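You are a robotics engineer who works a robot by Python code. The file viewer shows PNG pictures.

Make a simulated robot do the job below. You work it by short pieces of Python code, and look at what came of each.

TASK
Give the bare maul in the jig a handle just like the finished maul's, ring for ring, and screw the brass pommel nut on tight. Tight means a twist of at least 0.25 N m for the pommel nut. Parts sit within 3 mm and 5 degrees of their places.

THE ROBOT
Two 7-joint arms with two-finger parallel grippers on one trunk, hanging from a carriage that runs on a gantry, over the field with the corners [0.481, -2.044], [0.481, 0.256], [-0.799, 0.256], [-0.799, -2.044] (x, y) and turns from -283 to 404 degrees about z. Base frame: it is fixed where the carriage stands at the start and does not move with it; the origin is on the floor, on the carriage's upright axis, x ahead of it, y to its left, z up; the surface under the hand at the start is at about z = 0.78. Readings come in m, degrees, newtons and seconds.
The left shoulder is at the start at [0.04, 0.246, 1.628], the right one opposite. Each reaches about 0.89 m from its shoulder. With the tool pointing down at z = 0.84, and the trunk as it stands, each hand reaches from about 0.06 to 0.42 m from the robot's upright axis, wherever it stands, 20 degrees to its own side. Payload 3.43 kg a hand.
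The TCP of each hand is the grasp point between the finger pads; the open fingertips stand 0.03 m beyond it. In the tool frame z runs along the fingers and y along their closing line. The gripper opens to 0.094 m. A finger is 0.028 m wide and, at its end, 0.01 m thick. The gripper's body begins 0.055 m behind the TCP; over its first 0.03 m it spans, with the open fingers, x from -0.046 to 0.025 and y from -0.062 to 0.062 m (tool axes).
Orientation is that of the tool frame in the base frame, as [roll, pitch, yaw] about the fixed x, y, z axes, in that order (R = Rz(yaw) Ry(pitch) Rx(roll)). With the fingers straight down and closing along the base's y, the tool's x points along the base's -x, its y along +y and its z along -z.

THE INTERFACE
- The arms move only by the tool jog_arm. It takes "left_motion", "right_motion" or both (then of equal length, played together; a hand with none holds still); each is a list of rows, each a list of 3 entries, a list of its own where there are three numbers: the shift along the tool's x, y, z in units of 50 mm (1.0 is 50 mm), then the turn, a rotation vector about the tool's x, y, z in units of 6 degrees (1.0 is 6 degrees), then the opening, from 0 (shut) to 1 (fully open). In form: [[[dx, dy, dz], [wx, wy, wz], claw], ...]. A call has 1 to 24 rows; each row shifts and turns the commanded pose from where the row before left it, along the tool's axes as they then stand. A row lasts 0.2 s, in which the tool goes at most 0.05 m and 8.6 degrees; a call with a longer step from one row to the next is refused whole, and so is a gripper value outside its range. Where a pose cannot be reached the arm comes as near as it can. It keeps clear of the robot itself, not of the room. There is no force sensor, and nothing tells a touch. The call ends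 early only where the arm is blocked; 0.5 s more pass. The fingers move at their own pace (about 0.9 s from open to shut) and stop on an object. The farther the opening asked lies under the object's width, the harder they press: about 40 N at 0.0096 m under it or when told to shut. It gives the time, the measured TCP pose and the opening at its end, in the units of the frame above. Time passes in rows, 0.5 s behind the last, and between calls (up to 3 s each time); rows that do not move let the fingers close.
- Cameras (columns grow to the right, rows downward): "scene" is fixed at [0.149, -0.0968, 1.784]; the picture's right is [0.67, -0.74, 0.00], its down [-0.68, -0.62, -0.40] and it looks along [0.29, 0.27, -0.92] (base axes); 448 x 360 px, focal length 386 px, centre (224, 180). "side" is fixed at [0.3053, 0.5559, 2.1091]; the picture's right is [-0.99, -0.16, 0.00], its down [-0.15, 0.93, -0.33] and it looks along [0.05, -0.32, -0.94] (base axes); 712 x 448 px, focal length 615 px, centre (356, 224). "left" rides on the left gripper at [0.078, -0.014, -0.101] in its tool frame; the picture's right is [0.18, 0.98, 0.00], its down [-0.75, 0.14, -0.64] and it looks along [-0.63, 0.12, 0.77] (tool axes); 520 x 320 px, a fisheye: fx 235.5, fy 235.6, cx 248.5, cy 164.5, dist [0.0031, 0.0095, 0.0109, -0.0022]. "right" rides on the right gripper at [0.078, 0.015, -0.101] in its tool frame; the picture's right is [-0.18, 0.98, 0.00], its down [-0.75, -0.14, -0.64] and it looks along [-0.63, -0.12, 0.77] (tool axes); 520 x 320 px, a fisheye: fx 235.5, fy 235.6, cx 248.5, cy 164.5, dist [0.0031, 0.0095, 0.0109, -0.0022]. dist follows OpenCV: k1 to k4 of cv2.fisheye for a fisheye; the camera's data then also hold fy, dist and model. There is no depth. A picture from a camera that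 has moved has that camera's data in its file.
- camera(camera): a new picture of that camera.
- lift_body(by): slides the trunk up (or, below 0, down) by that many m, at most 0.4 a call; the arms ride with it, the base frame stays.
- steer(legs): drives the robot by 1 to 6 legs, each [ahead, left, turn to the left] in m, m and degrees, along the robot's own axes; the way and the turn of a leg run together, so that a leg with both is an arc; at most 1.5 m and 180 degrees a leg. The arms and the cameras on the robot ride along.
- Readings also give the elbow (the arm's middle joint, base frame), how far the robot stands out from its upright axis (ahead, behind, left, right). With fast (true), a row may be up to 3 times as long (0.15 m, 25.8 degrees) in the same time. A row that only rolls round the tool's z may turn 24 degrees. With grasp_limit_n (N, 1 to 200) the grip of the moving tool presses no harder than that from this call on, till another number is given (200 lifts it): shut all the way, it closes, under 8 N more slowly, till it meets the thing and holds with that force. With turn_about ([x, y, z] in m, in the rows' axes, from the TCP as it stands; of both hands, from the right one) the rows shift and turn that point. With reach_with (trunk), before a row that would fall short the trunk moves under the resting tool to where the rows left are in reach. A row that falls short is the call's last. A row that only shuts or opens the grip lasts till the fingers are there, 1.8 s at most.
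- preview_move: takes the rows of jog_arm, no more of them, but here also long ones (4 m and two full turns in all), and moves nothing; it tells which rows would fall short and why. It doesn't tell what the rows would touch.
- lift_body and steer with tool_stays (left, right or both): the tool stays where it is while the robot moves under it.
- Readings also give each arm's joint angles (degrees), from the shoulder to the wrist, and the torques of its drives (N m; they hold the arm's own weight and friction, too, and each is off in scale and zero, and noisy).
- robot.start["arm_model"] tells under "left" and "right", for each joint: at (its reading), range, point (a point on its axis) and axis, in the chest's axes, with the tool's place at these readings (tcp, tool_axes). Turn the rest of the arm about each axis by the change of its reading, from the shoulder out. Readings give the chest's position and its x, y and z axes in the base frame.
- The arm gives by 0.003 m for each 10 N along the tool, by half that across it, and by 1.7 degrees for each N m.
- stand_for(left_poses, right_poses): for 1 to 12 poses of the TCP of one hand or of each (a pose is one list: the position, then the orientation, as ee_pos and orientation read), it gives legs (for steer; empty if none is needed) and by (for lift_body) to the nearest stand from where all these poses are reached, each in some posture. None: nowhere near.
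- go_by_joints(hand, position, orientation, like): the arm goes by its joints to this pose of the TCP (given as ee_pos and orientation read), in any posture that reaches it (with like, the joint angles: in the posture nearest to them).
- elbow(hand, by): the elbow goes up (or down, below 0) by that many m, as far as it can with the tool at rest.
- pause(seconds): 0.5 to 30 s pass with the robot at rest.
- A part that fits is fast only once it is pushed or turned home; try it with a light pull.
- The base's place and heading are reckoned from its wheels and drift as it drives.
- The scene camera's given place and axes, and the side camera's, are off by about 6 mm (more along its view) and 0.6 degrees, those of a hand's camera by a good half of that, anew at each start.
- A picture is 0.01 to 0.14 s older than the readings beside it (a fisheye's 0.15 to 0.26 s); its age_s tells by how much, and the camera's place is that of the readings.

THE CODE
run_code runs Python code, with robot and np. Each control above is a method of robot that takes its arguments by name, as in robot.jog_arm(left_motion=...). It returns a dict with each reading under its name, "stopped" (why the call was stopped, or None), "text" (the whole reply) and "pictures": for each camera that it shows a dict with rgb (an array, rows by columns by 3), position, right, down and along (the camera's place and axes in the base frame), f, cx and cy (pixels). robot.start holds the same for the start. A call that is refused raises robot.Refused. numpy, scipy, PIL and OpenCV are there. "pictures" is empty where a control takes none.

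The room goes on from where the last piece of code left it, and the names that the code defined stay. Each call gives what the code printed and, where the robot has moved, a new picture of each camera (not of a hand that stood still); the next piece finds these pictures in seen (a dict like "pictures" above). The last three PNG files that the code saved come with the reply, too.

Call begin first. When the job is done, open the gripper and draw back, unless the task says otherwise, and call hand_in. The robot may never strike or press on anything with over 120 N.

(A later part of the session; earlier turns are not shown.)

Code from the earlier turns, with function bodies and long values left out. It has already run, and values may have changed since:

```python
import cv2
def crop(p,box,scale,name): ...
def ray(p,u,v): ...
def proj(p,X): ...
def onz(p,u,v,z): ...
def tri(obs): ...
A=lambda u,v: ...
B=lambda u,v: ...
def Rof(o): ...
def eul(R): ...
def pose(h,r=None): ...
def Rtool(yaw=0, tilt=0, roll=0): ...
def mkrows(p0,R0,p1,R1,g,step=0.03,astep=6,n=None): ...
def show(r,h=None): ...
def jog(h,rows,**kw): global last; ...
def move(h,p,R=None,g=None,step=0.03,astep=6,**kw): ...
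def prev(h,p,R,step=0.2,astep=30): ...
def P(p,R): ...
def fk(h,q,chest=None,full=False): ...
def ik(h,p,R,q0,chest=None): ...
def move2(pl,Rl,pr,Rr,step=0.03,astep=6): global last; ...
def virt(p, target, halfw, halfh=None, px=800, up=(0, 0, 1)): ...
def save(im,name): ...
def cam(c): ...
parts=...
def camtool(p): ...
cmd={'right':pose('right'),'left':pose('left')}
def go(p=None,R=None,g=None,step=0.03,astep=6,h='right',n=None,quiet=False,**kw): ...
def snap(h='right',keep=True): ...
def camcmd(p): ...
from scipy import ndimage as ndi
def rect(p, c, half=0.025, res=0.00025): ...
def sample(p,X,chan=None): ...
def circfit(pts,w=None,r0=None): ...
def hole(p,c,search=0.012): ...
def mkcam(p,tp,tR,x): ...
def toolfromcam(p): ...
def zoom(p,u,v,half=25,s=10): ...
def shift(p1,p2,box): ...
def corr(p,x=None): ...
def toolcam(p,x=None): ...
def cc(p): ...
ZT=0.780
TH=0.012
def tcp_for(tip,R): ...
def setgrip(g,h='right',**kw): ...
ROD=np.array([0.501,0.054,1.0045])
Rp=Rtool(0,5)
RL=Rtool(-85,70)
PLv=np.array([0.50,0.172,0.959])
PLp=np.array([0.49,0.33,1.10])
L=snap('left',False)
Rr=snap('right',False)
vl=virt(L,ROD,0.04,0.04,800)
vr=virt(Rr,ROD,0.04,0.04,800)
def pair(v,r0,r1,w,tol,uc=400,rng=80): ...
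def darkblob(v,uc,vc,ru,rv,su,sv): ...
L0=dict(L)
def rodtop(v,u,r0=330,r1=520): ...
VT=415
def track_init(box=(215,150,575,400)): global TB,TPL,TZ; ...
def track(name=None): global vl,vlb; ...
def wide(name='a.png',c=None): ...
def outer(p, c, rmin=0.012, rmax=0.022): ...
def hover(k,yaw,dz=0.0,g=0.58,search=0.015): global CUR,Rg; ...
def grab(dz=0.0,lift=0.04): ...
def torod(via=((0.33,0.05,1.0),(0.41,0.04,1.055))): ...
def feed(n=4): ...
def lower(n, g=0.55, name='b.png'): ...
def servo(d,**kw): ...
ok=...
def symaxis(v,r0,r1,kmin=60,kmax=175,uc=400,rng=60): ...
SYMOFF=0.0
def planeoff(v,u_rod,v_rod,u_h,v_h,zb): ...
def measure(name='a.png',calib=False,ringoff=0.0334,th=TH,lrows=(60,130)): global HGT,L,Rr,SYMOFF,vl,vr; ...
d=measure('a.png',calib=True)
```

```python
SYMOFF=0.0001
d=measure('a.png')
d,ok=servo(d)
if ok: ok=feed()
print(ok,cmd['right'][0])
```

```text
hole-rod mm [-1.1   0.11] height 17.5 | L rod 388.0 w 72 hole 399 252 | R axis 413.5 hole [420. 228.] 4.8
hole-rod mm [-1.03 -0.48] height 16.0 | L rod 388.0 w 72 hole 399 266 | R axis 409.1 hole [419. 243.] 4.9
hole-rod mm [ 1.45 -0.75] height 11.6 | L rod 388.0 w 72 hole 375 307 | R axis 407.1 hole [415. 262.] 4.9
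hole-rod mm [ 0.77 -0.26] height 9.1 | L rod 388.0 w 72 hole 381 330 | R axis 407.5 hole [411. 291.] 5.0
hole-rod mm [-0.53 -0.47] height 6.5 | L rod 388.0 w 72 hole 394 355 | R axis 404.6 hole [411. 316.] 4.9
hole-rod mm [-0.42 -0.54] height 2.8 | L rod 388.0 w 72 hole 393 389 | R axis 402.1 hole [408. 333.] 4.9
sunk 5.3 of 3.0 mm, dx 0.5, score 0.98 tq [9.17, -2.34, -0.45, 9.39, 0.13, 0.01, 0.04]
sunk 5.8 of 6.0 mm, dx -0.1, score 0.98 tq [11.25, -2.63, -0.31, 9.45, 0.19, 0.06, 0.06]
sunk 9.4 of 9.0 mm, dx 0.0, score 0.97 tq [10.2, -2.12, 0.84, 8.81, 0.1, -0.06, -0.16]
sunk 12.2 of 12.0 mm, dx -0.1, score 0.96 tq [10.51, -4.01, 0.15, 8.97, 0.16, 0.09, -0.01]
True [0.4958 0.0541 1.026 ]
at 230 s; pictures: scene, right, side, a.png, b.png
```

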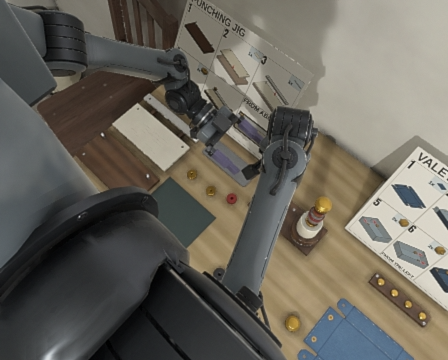

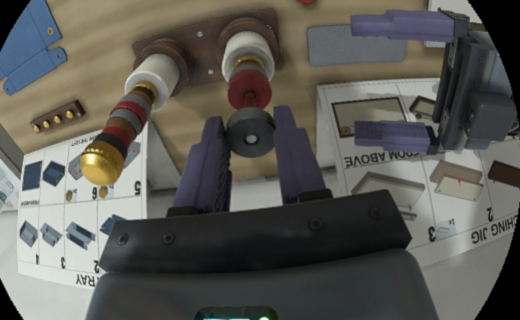

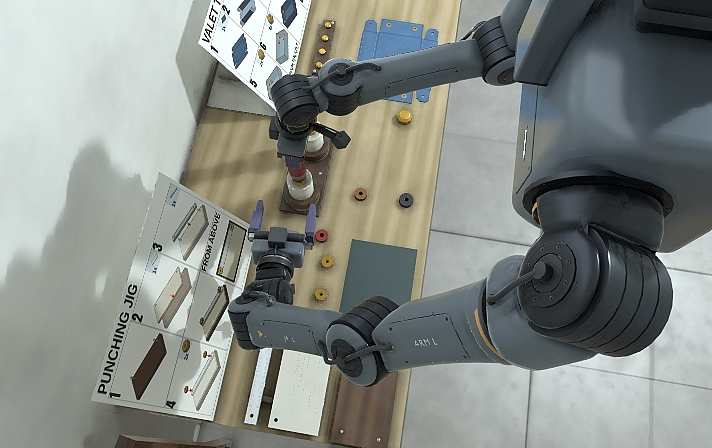

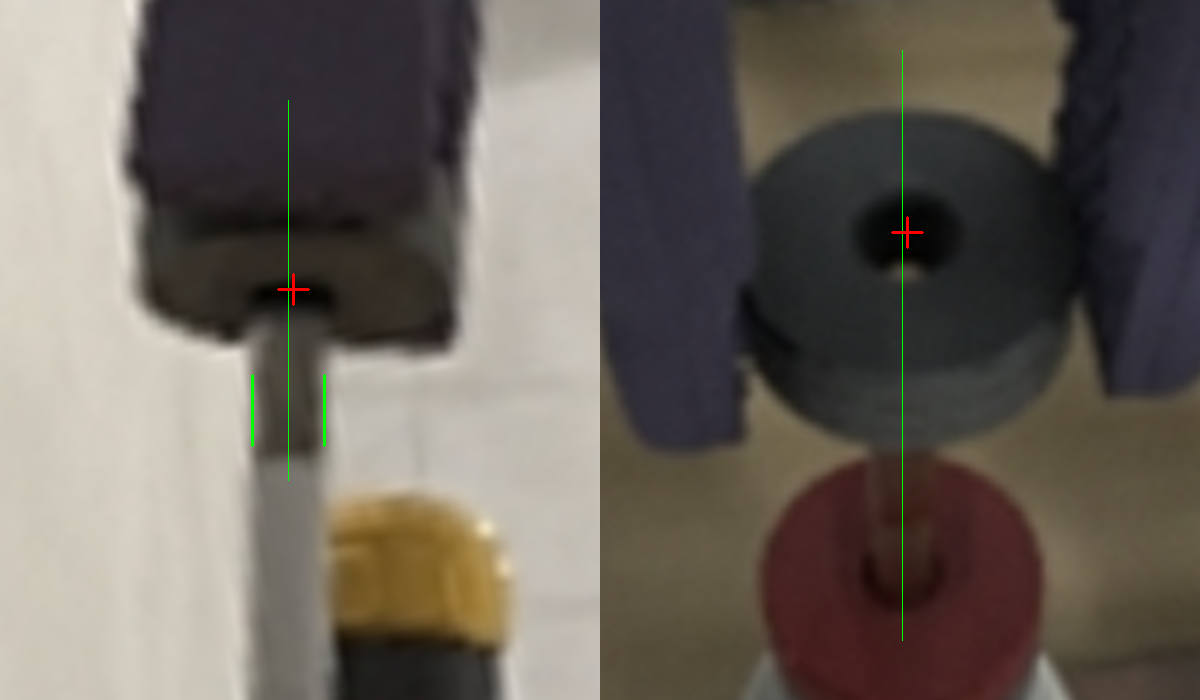

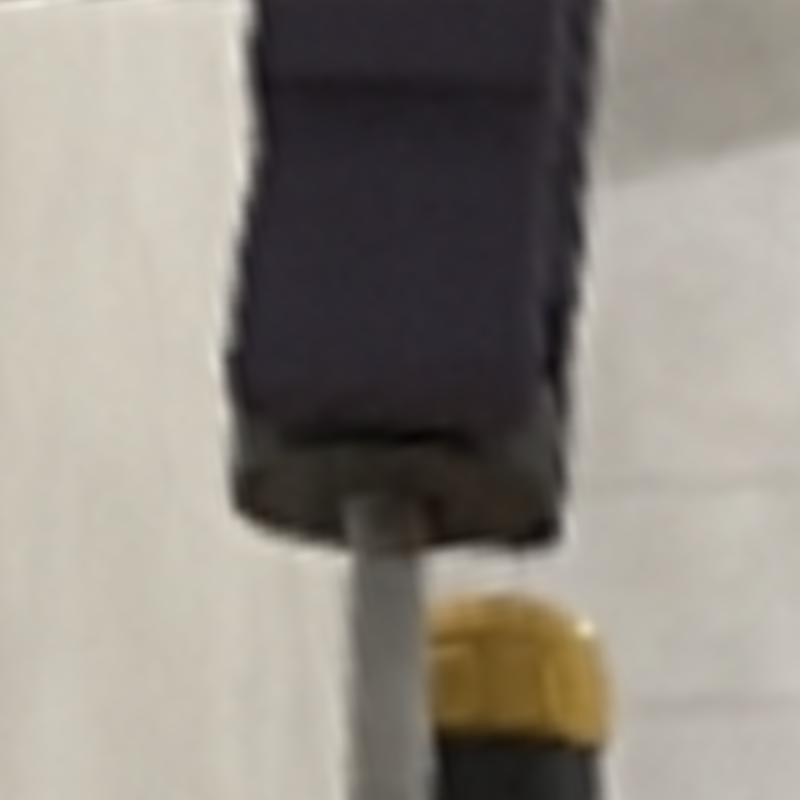

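```python
lower(5,g=0.56)
go([0.40,0.03,1.055],Rp,step=0.03,quiet=True)
go([0.37,0.03,0.95],Rp,step=0.03,quiet=True)
parts['brS']=(0.366,0.029)
hover('brS',0,g=0.56)
```

```text
1.006 [ 2.3 -0.7 -0.3] [9.99, -2.89, 0.86, 9.9, 0.06, 0.08, -0.09]
0.986 [2.2 1.5 1. ] [10.79, -1.62, 0.19, 8.86, 0.14, 0.14, -0.05]
0.9774 [3.8 1.1 1.9] [9.66, -2.42, 0.55, 6.85, -0.07, 0.7, 0.05]
gap 0.0531
brS [0.3674 0.0271 0.792 ] hole r 4.4 fit 0.13 dia 28.4
brS [0.3663 0.0267 0.792 ] hole r 4.5 fit 0.15 dia 31.6
at 240 s; pictures: scene, right, side, b.png, a.png
```

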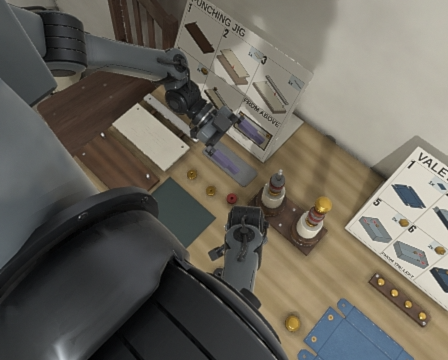

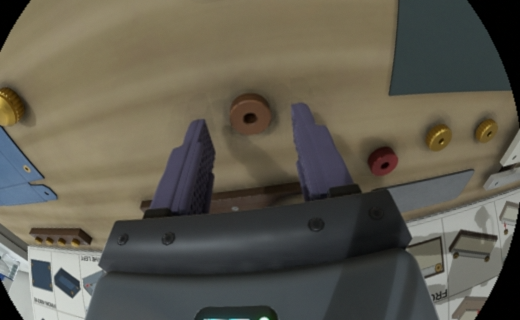

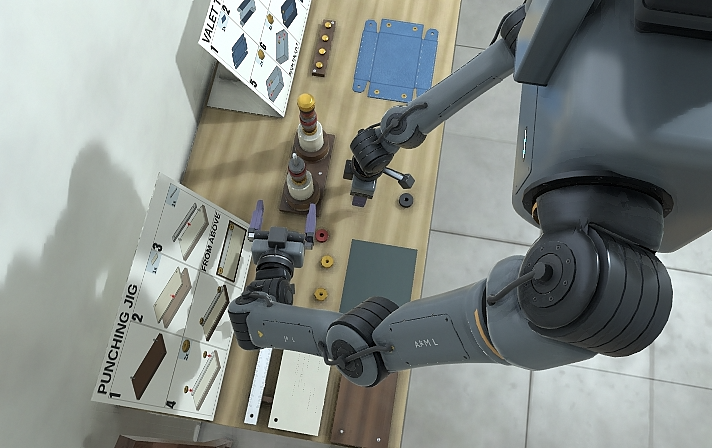

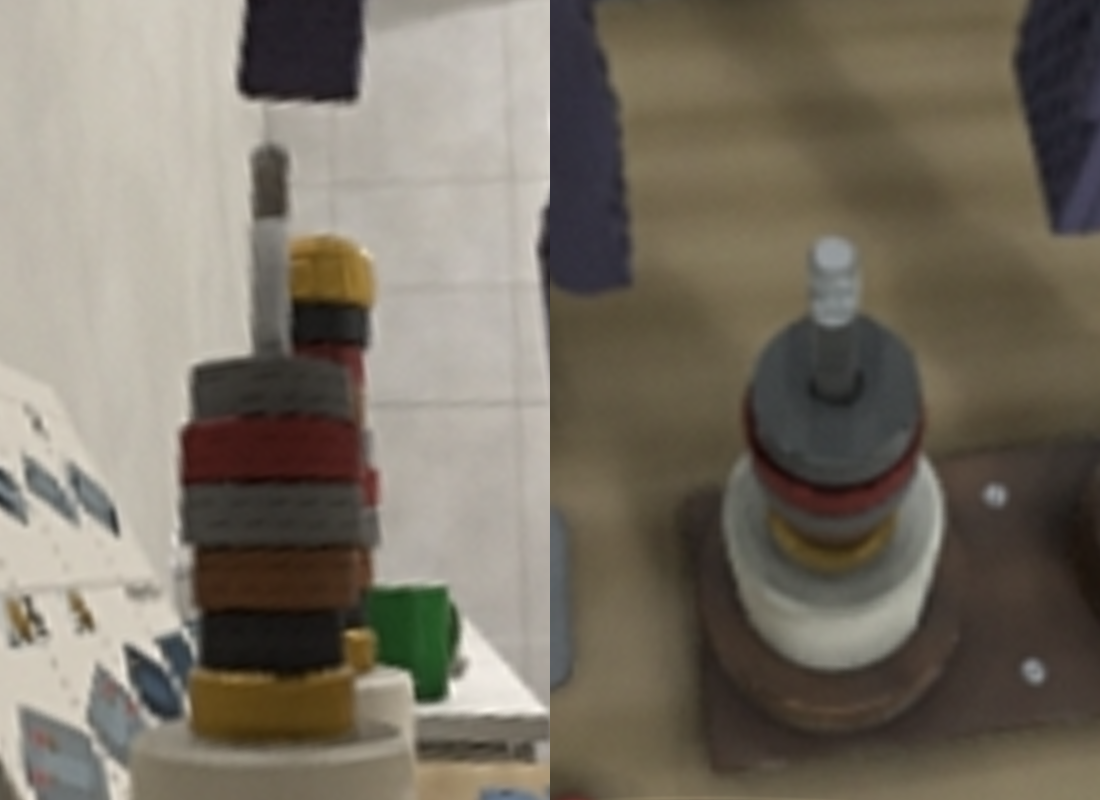

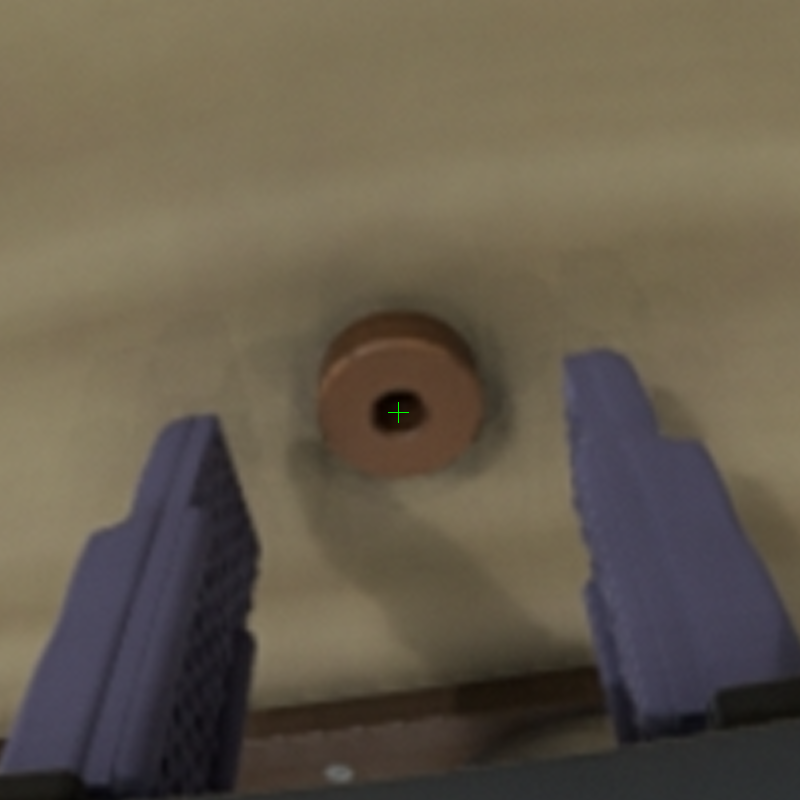

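```python
ZH=0.884
grab()
PIN=np.array([0.496,0.054])
torod(((0.37,0.03,0.95),(0.40,0.03,1.055)))
d=measure('a.png')
```

```text
cmd [0.3633 0.0267 0.8134] err mm [ 1.9  1.3 -0.1] deg [ 0.1 -0.2 -0.2] gap 0.0531 q [-4.4, 8.0, -34.7, 64.4, -1.8, -52.0, 37.0]
gap 0.0287
cmd [0.3633 0.0267 0.8534] err mm [ 2.7  2.1 -1.1] deg [ 0.1 -0.2 -0.2] gap 0.0287 q [-8.0, 10.4, -33.5, 75.8, -2.4, -59.1, 37.1]
cmd [0.496 0.054 1.049] err mm [3.8 0.7 0. ] deg [ 0.1 -0.2 -0.1] gap 0.0287 q [1.8, 1.1, -21.9, 95.1, -7.2, -91.6, 29.2]
hole-rod mm [1.86 1.04] height 13.2 | L rod 388.0 w 72 hole 369 292 | R axis 414.2 hole [406. 247.] 4.7
at 250 s; pictures: scene, right, side, c.png, a.png
```

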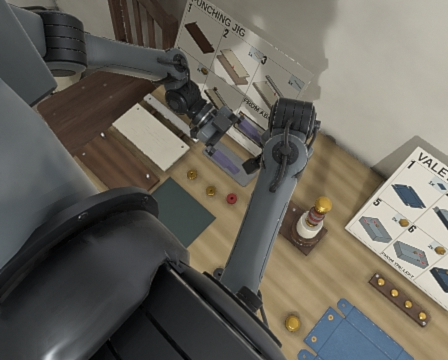

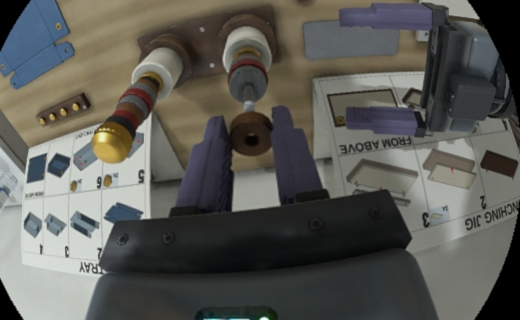

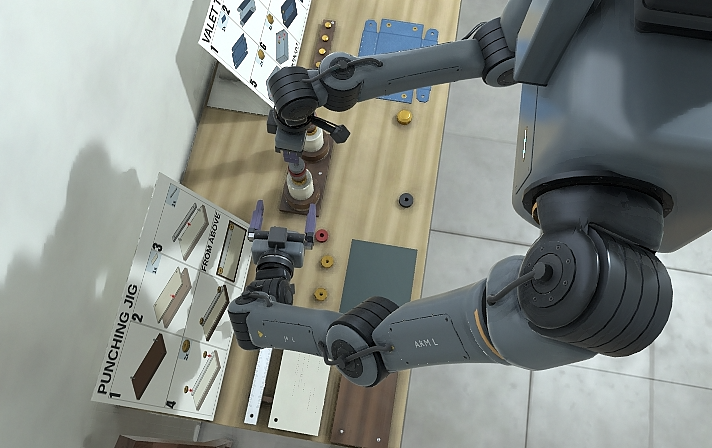

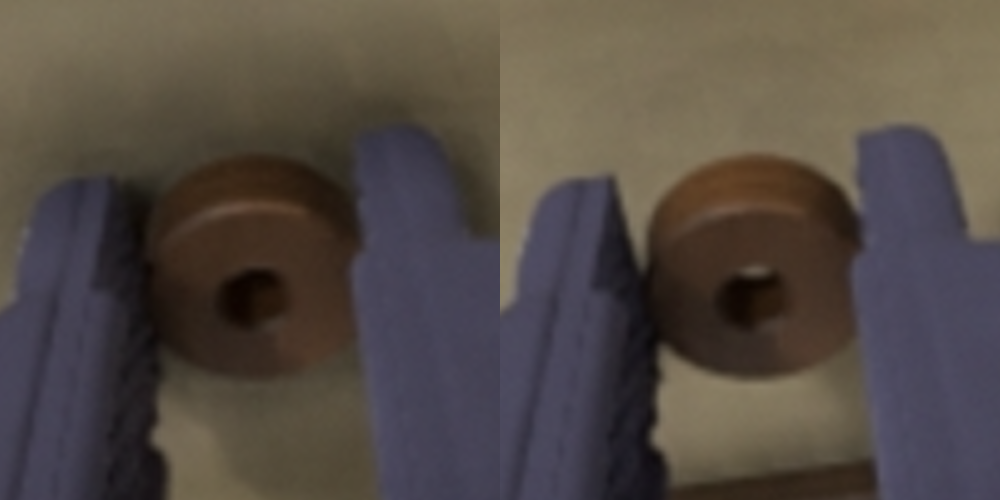

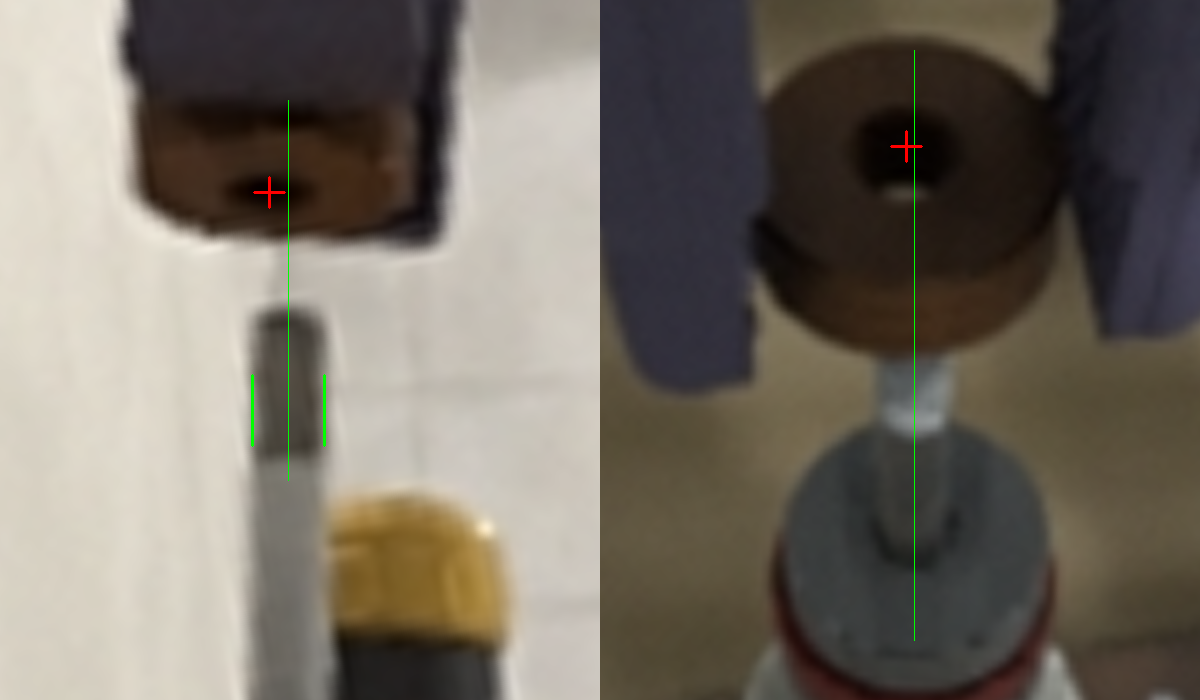

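```python
d,ok=servo(d)
if ok: ok=feed()
print(ok,cmd['right'][0])
```

```text
hole-rod mm [1.3  0.02] height 8.5 | L rod 387.5 w 73 hole 375 336 | R axis 411.9 hole [414. 277.] 4.7
hole-rod mm [1.46 1.2 ] height 7.6 | L rod 387.5 w 73 hole 372 344 | R axis 421.3 hole [415. 305.] 4.6
hole-rod mm [-1.43  1.21] height 2.8 | L rod 386.0 w 72 hole 399 389 | R axis 423.6 hole [422. 333.] 4.6
again
hole-rod mm [-1.23 -0.53] height 10.5 | L rod 388.0 w 72 hole 401 317 | R axis 416.8 hole [431. 276.] 4.7
hole-rod mm [-0.76 -0.65] height 7.2 | L rod 387.5 w 73 hole 396 348 | R axis 413.1 hole [425. 293.] 4.8
hole-rod mm [ 0.1  -0.67] height 2.8 | L rod 388.0 w 72 hole 388 389 | R axis 409.2 hole [419. 311.] 4.6
sunk 1.1 of 3.0 mm, dx 0.0, score 1.00 tq [10.76, -2.12, 0.41, 9.25, 0.22, 0.04, 0.14]
sunk 4.3 of 6.0 mm, dx 0.2, score 0.98 tq [10.4, -1.6, 0.13, 9.82, 0.22, 0.07, -0.05]
sunk 9.9 of 9.0 mm, dx 0.5, score 0.98 tq [10.22, -1.74, 0.11, 9.17, 0.32, 0.24, -0.03]
sunk 11.0 of 12.0 mm, dx 0.2, score 0.98 tq [10.77, -1.89, 0.47, 9.08, 0.11, 0.13, 0.02]
True [0.4953 0.0526 1.0275]
at 256 s; pictures: scene, right, side, a.png, b.png
```

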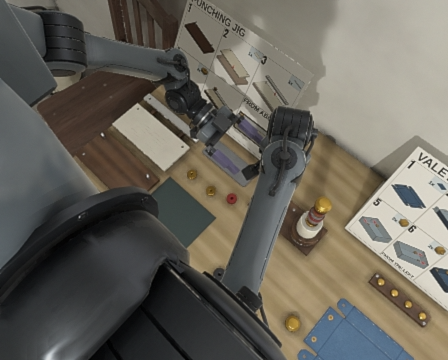

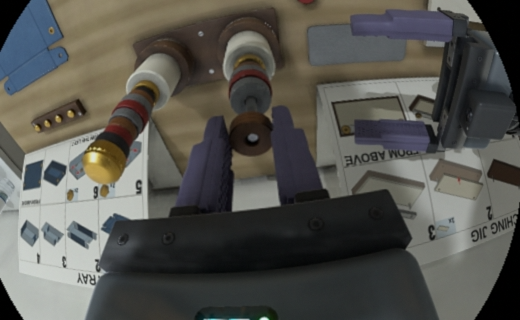

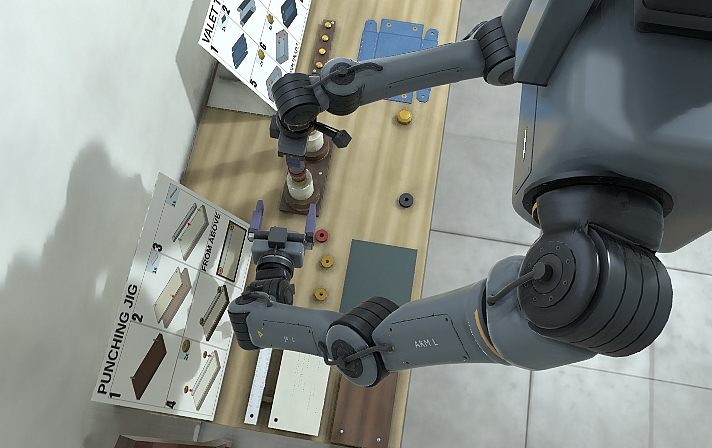

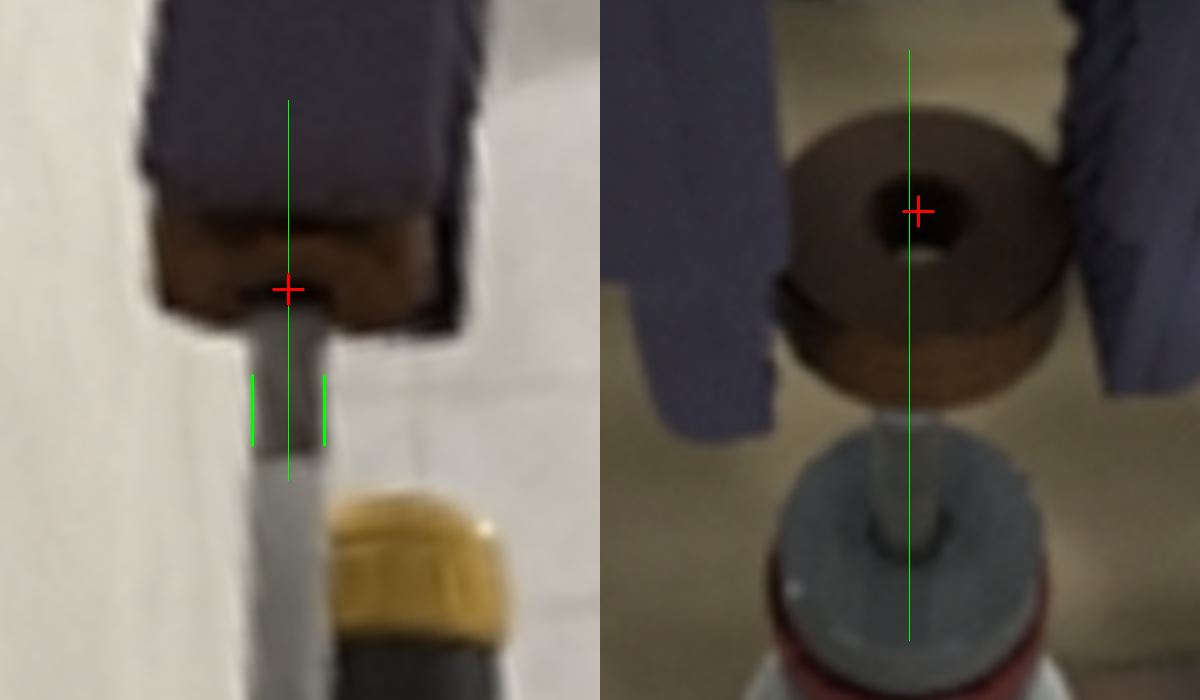

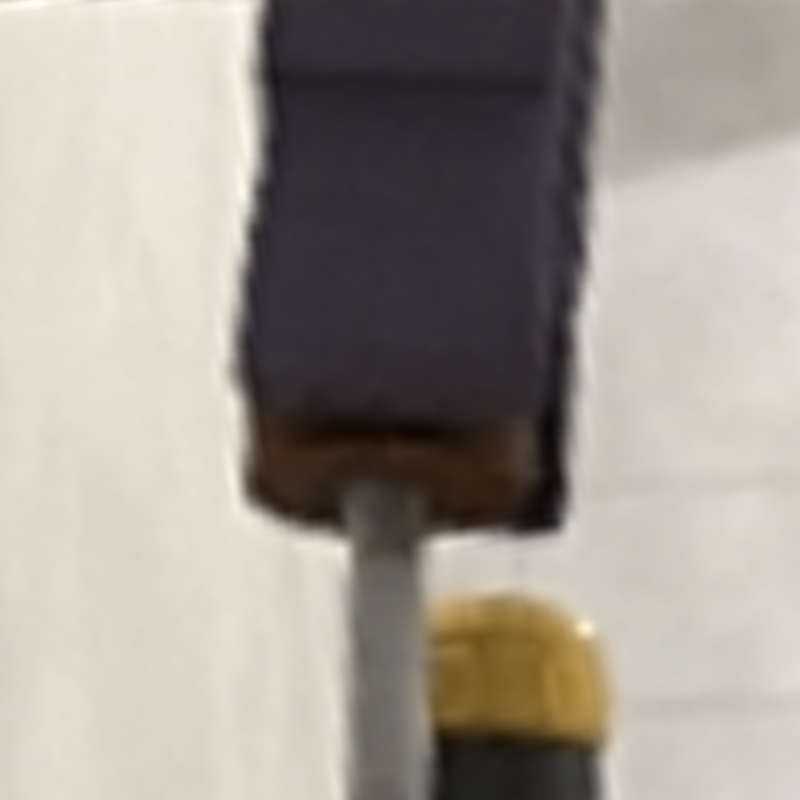

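```python
lower(6,g=0.56)
go(PLp,RL,h='left',step=0.03,quiet=True)
go([0.40,0.07,1.055],Rp,step=0.03,quiet=True)
go([0.40,0.14,0.95],Rtool(-40,5),step=0.03,quiet=True)
parts['redS']=(0.436,0.143)
hover('redS',-40,g=0.54)
```

```text
1.0075 [2.7 1.3 0.2] [10.58, -2.23, 0.9, 9.66, 0.11, 0.18, 0.0]
0.9914 [3.1 1.7 0.6] [9.47, -1.75, -0.25, 9.43, 0.3, 0.3, -0.01]
gap 0.0529
redS [0.4345 0.1432 0.792 ] hole r 4.4 fit 0.13 dia 28.4
redS [0.4352 0.1403 0.792 ] hole r 4.5 fit 0.16 dia 28.4
at 269 s; pictures: scene, right, left, side, b.png, a.png
```

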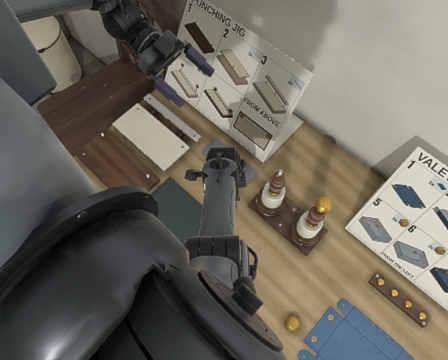

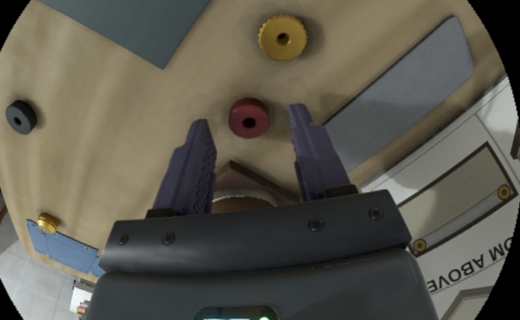

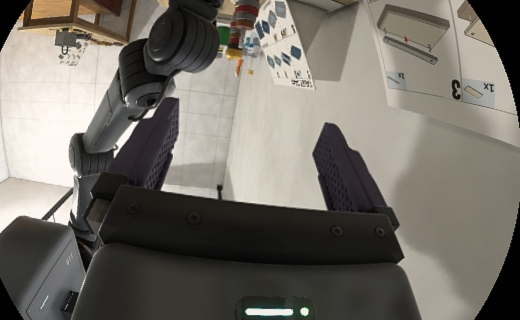

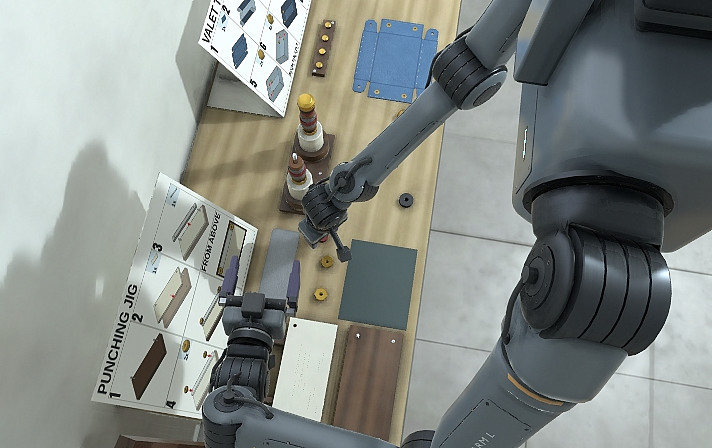

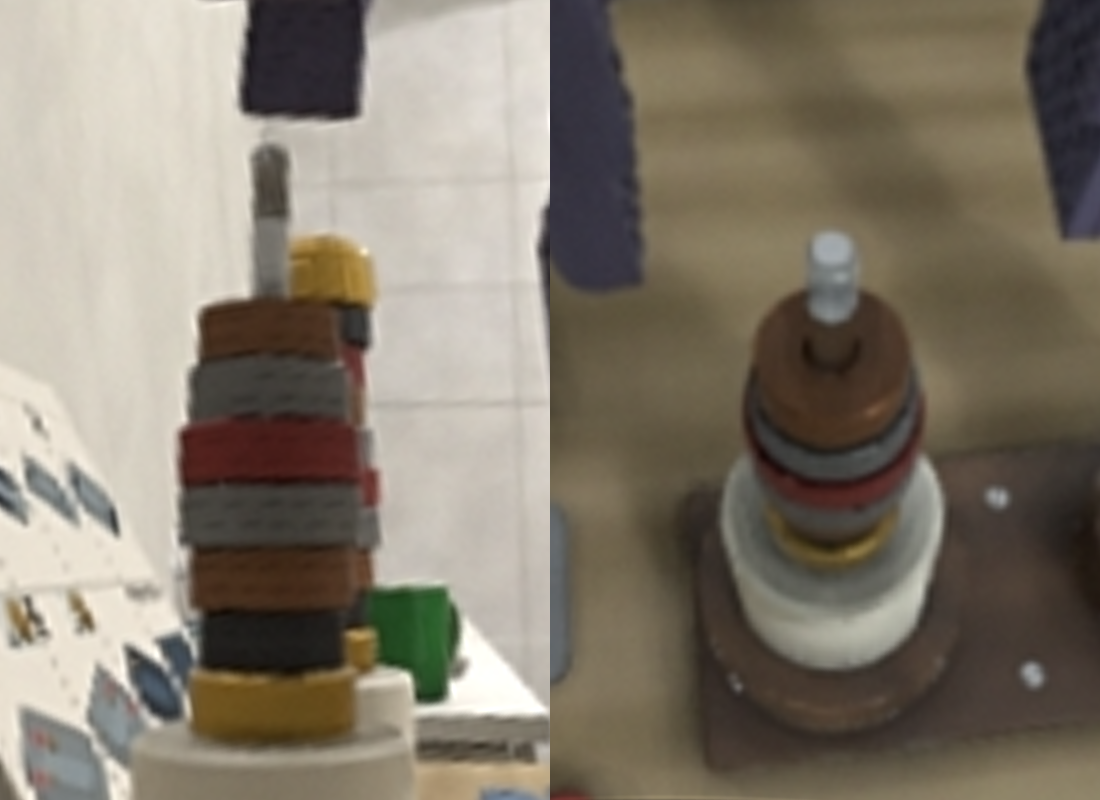

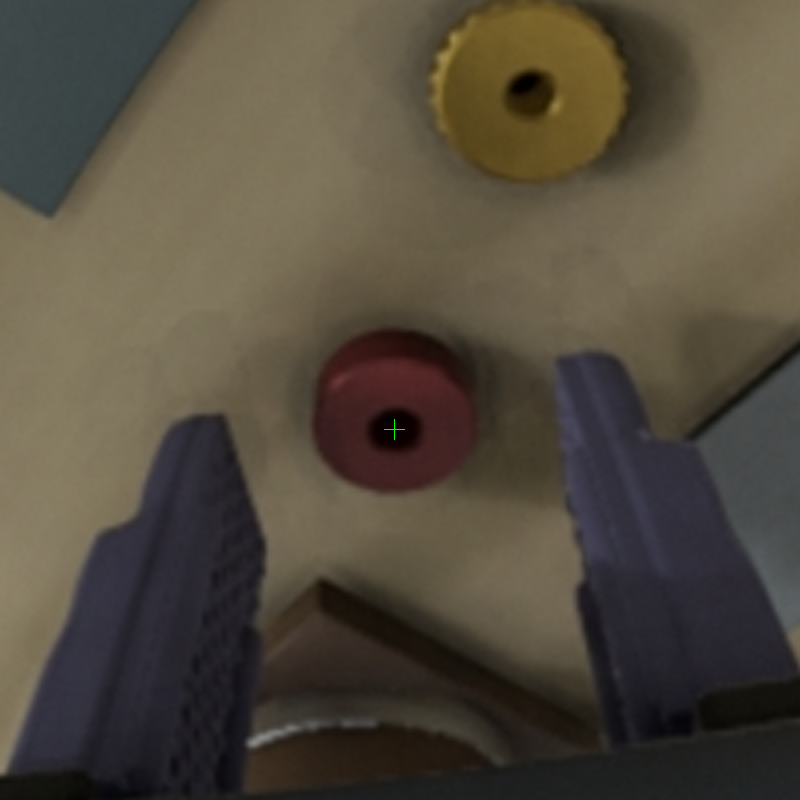

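```python
p=snap(keep=False)
xs=onz(cc(p),322.5,124.5,ZT)[0];print('strap edge x',xs,onz(cc(p),350,100,ZT))
assert xs>0.474
grab()
go([0.40,0.14,0.95],Rtool(-40,5),step=0.03,quiet=True)
PIN=np.array([0.495,0.053])
torod(((0.40,0.06,1.055),))
go(PLv,RL,h='left',step=0.025)
robot.pause(seconds=1.0)
Ln=snap('left',False)
for k in ('position','right','down','along'): Ln[k]=L0[k]
vn=virt(Ln,ROD,0.04,0.04,800);save(vn['rgb'],'b.png')
a,b=pair(vn,475,545,74,8,385,50);print(a,b,rodtop(vn,(a+b)/2,370,460),'before',rodtop(virt(L0,ROD,0.04,0.04,800),387,390,460))
```

```text
strap edge x 0.4863012415393098 [0.4853 0.1996 0.78  ]
cmd [0.4328 0.1419 0.8134] err mm [0.7 1.8 0.9] deg [-0.  -0.5 -0.4] gap 0.0506 q [18.2, -9.0, -49.4, 30.6, -4.2, -48.8, 93.0]
gap 0.0268
cmd [0.4328 0.1419 0.8534] err mm [3.  0.5 0.1] deg [-0.  -0.5 -0.4] gap 0.0268 q [13.8, -1.9, -49.9, 50.4, -8.0, -60.2, 96.5]
cmd [0.495 0.053 1.049] err mm [4.3 0.3 0.2] deg [ 0.1  0.1 -0.3] gap 0.0268 q [3.5, -1.0, -14.3, 92.7, -39.7, -92.0, 54.2]
cmd [0.5   0.172 0.959] err mm [-0.7 -0.8  0.6] deg [-0.3  0.   0.2] gap 0.0938 q [29.1, 10.5, -48.2, 29.9, -56.7, 30.2, -17.2]
337 407 416 before 408
at 283 s; pictures: scene, right, left, side, c.png, b.png
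```

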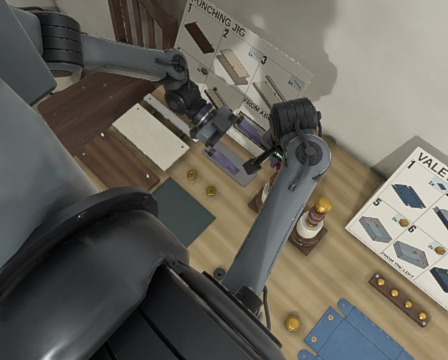

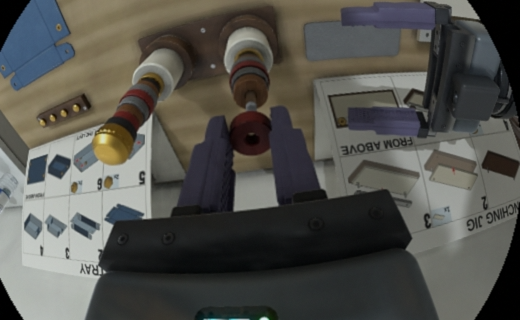

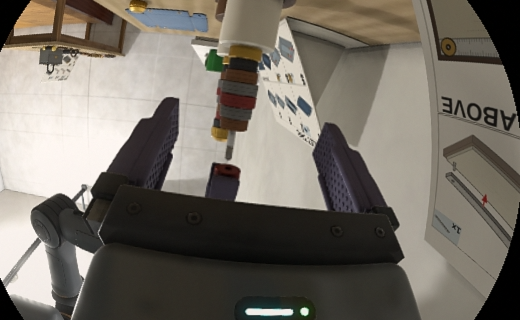

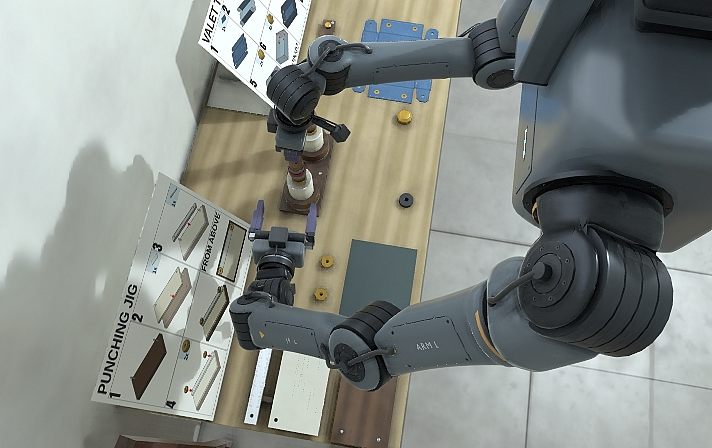

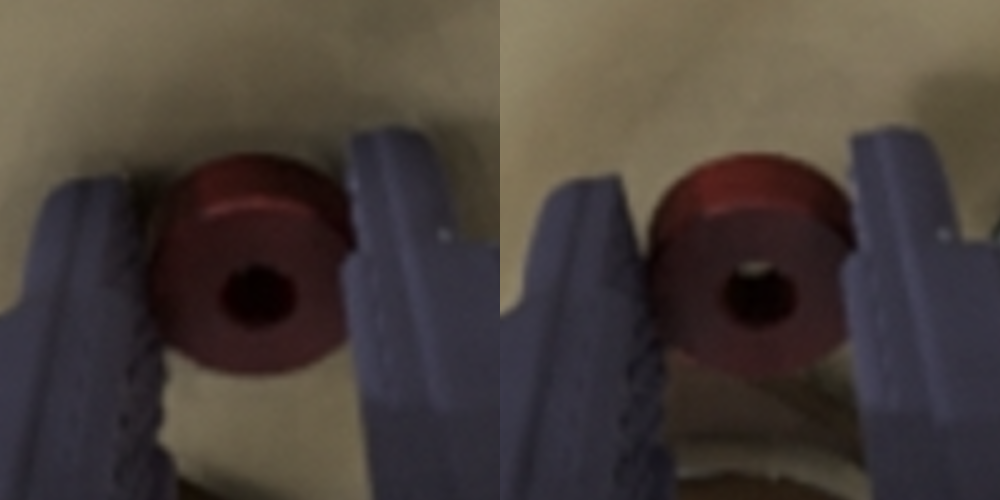

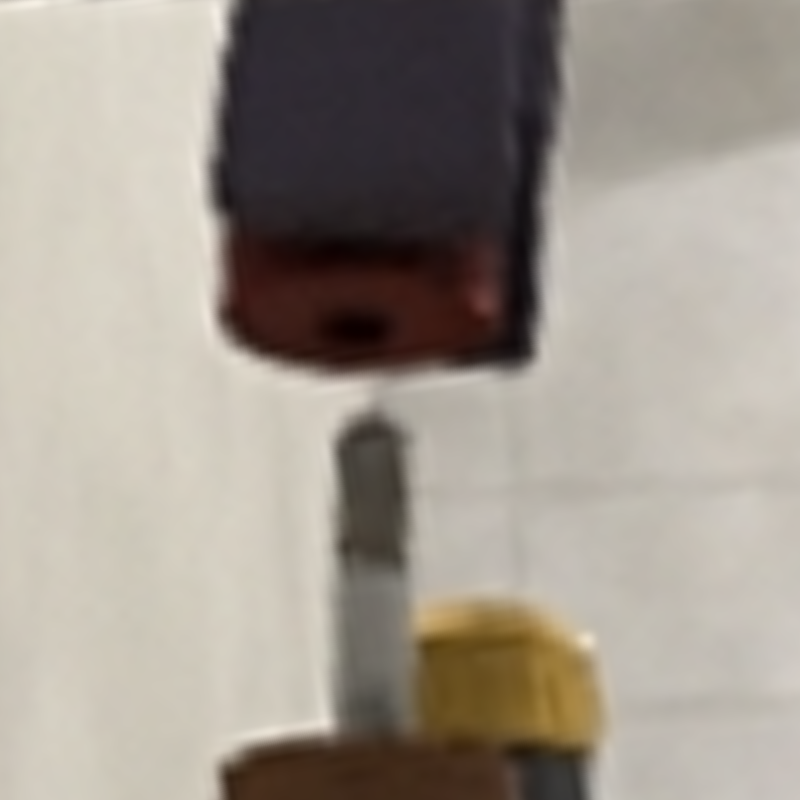

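```python
VT=423
go(cmd['right'][0]+[0,0,0.008],step=0.005,quiet=True)
go(cmd['right'][0]+[-0.001,0,-0.004],step=0.005,quiet=True)
d=measure('c.png')
d,ok=servo(d)
if ok: ok=feed()
print(ok,cmd['right'][0])
```

```text
hole-rod mm [1.31 0.55] height 16.9 | L rod 373.5 w 69 hole 361 266 | R axis 414.7 hole [413. 243.] 4.5
hole-rod mm [-0.76  0.22] height 11.2 | L rod 371.0 w 70 hole 379 319 | R axis 414.9 hole [420. 270.] 4.6
hole-rod mm [-0.39 -0.05] height 7.2 | L rod 372.5 w 69 hole 377 356 | R axis 415.0 hole [422. 288.] 4.7
hole-rod mm [-0.28 -0.14] height 5.8 | L rod 372.5 w 69 hole 376 369 | R axis 413.7 hole [420. 308.] 4.8
hole-rod mm [-0.15  1.22] height 2.8 | L rod 372.5 w 69 hole 373 397 | R axis 422.9 hole [419. 321.] 4.7
again
hole-rod mm [-0.59  0.43] height 11.4 | L rod 372.0 w 70 hole 378 317 | R axis 419.9 hole [424. 271.] 4.6
hole-rod mm [0.51 0.05] height 7.3 | L rod 372.5 w 69 hole 368 355 | R axis 422.0 hole [429. 290.] 4.7
hole-rod mm [0.06 0.35] height 3.7 | L rod 372.5 w 69 hole 372 389 | R axis 423.5 hole [428. 314.] 4.7
sunk 3.8 of 3.0 mm, dx 0.0, score 0.98 tq [11.68, -1.77, 0.0, 8.63, 0.28, 0.17, 0.06]
sunk 7.6 of 6.0 mm, dx 0.5, score 0.98 tq [10.71, -1.57, 0.61, 8.85, 0.24, 0.04, 0.14]
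sunk 8.9 of 9.0 mm, dx 0.0, score 0.97 tq [12.04, -1.17, 0.91, 8.38, 0.19, -0.01, 0.02]
sunk 11.0 of 12.0 mm, dx -0.1, score 0.97 tq [10.86, -1.86, 0.78, 8.31, 0.25, 0.0, -0.1]
True [0.4942 0.0516 1.0292]
at 292 s; pictures: scene, right, side, c.png, a.png, b.png
```

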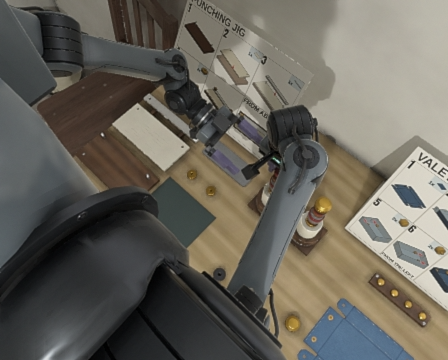

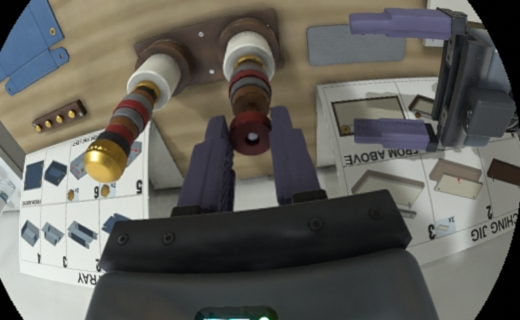

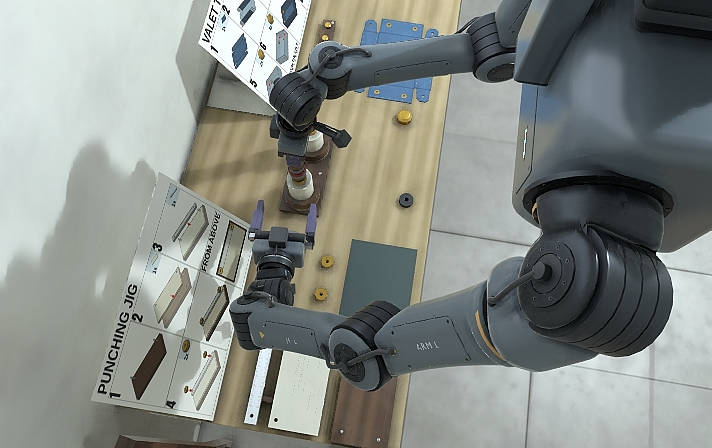

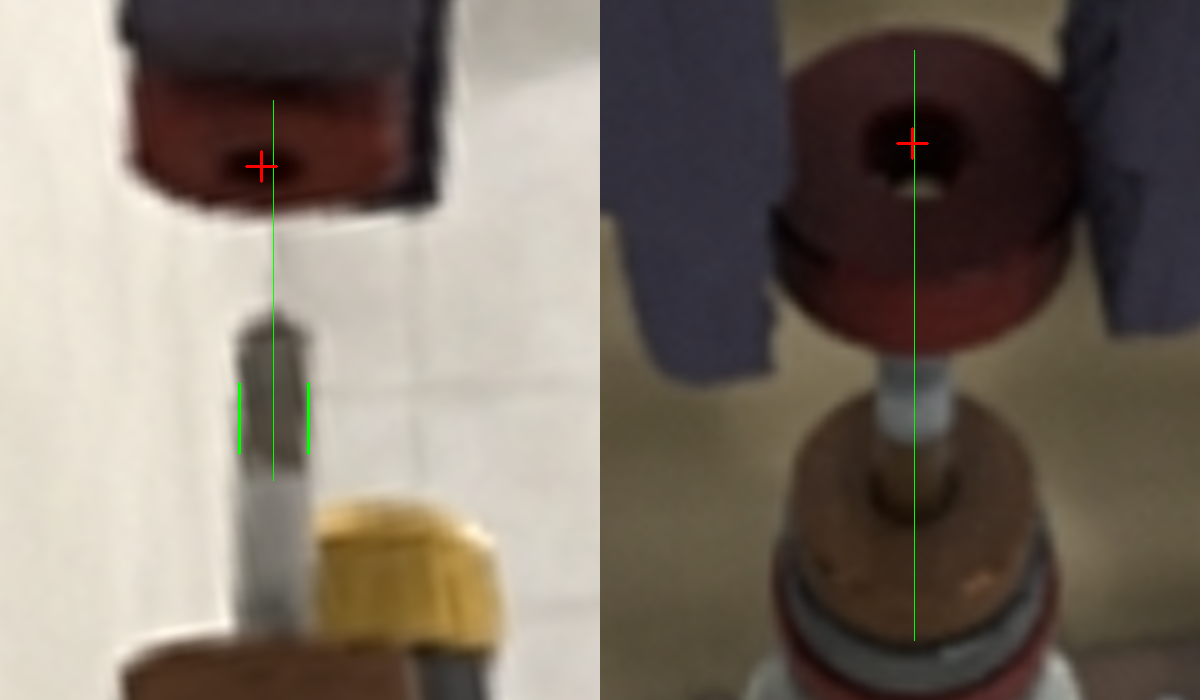

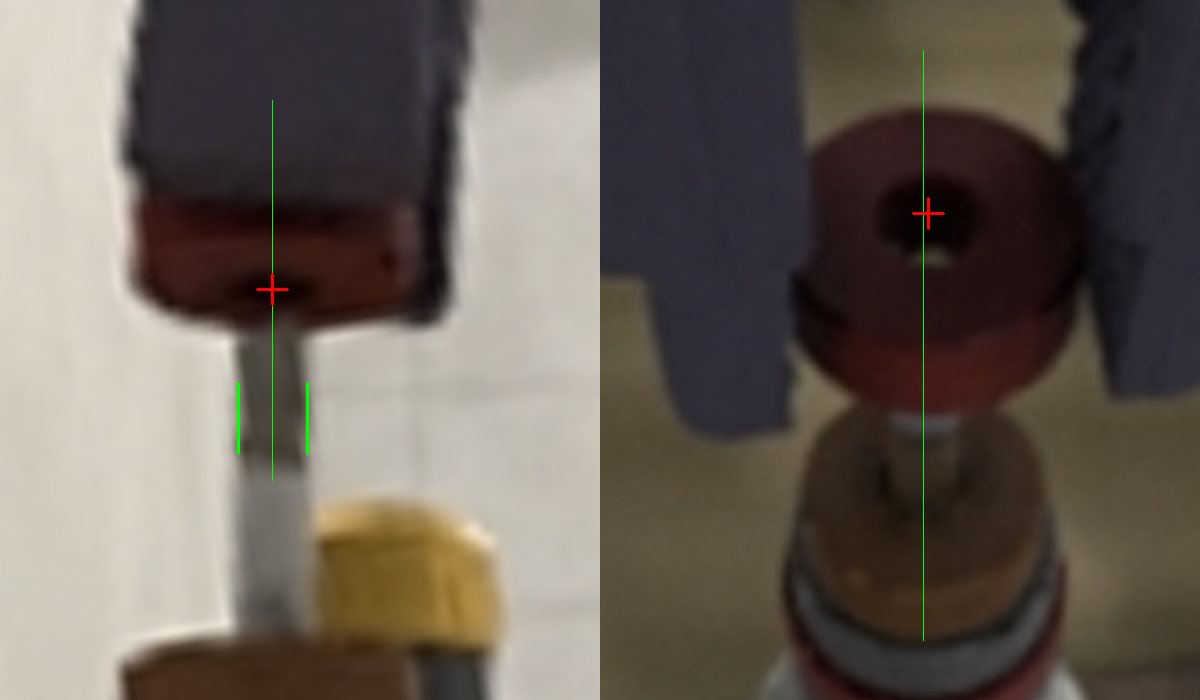

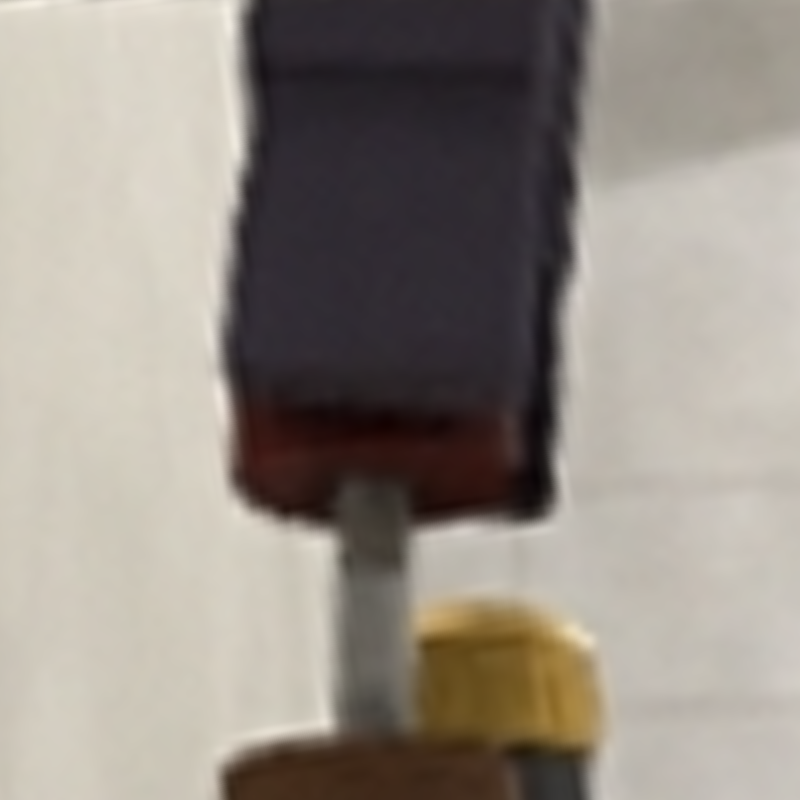

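```python
lower(7,g=0.56)
go([0.40,0.03,1.055],Rp,step=0.03,quiet=True)
go([0.29,0.02,0.95],Rp,step=0.03,quiet=True)
hover('blkL',0,g=0.58)
```

```text
1.0092 [ 2.8  1.3 -1.4] [11.48, -1.65, 1.48, 8.8, 0.18, -0.12, -0.11]
1.0034 [1.7 0.8 0.2] [10.0, -1.6, 0.79, 8.85, 0.3, -0.18, -0.02]
gap 0.0528
blkL [0.2595 0.0224 0.792 ] hole r 4.3 fit 0.17 dia 32.6
blkL [0.2616 0.0218 0.792 ] hole r 4.4 fit 0.16 dia 32.8
at 302 s; pictures: scene, right, side, b.png, a.png
```

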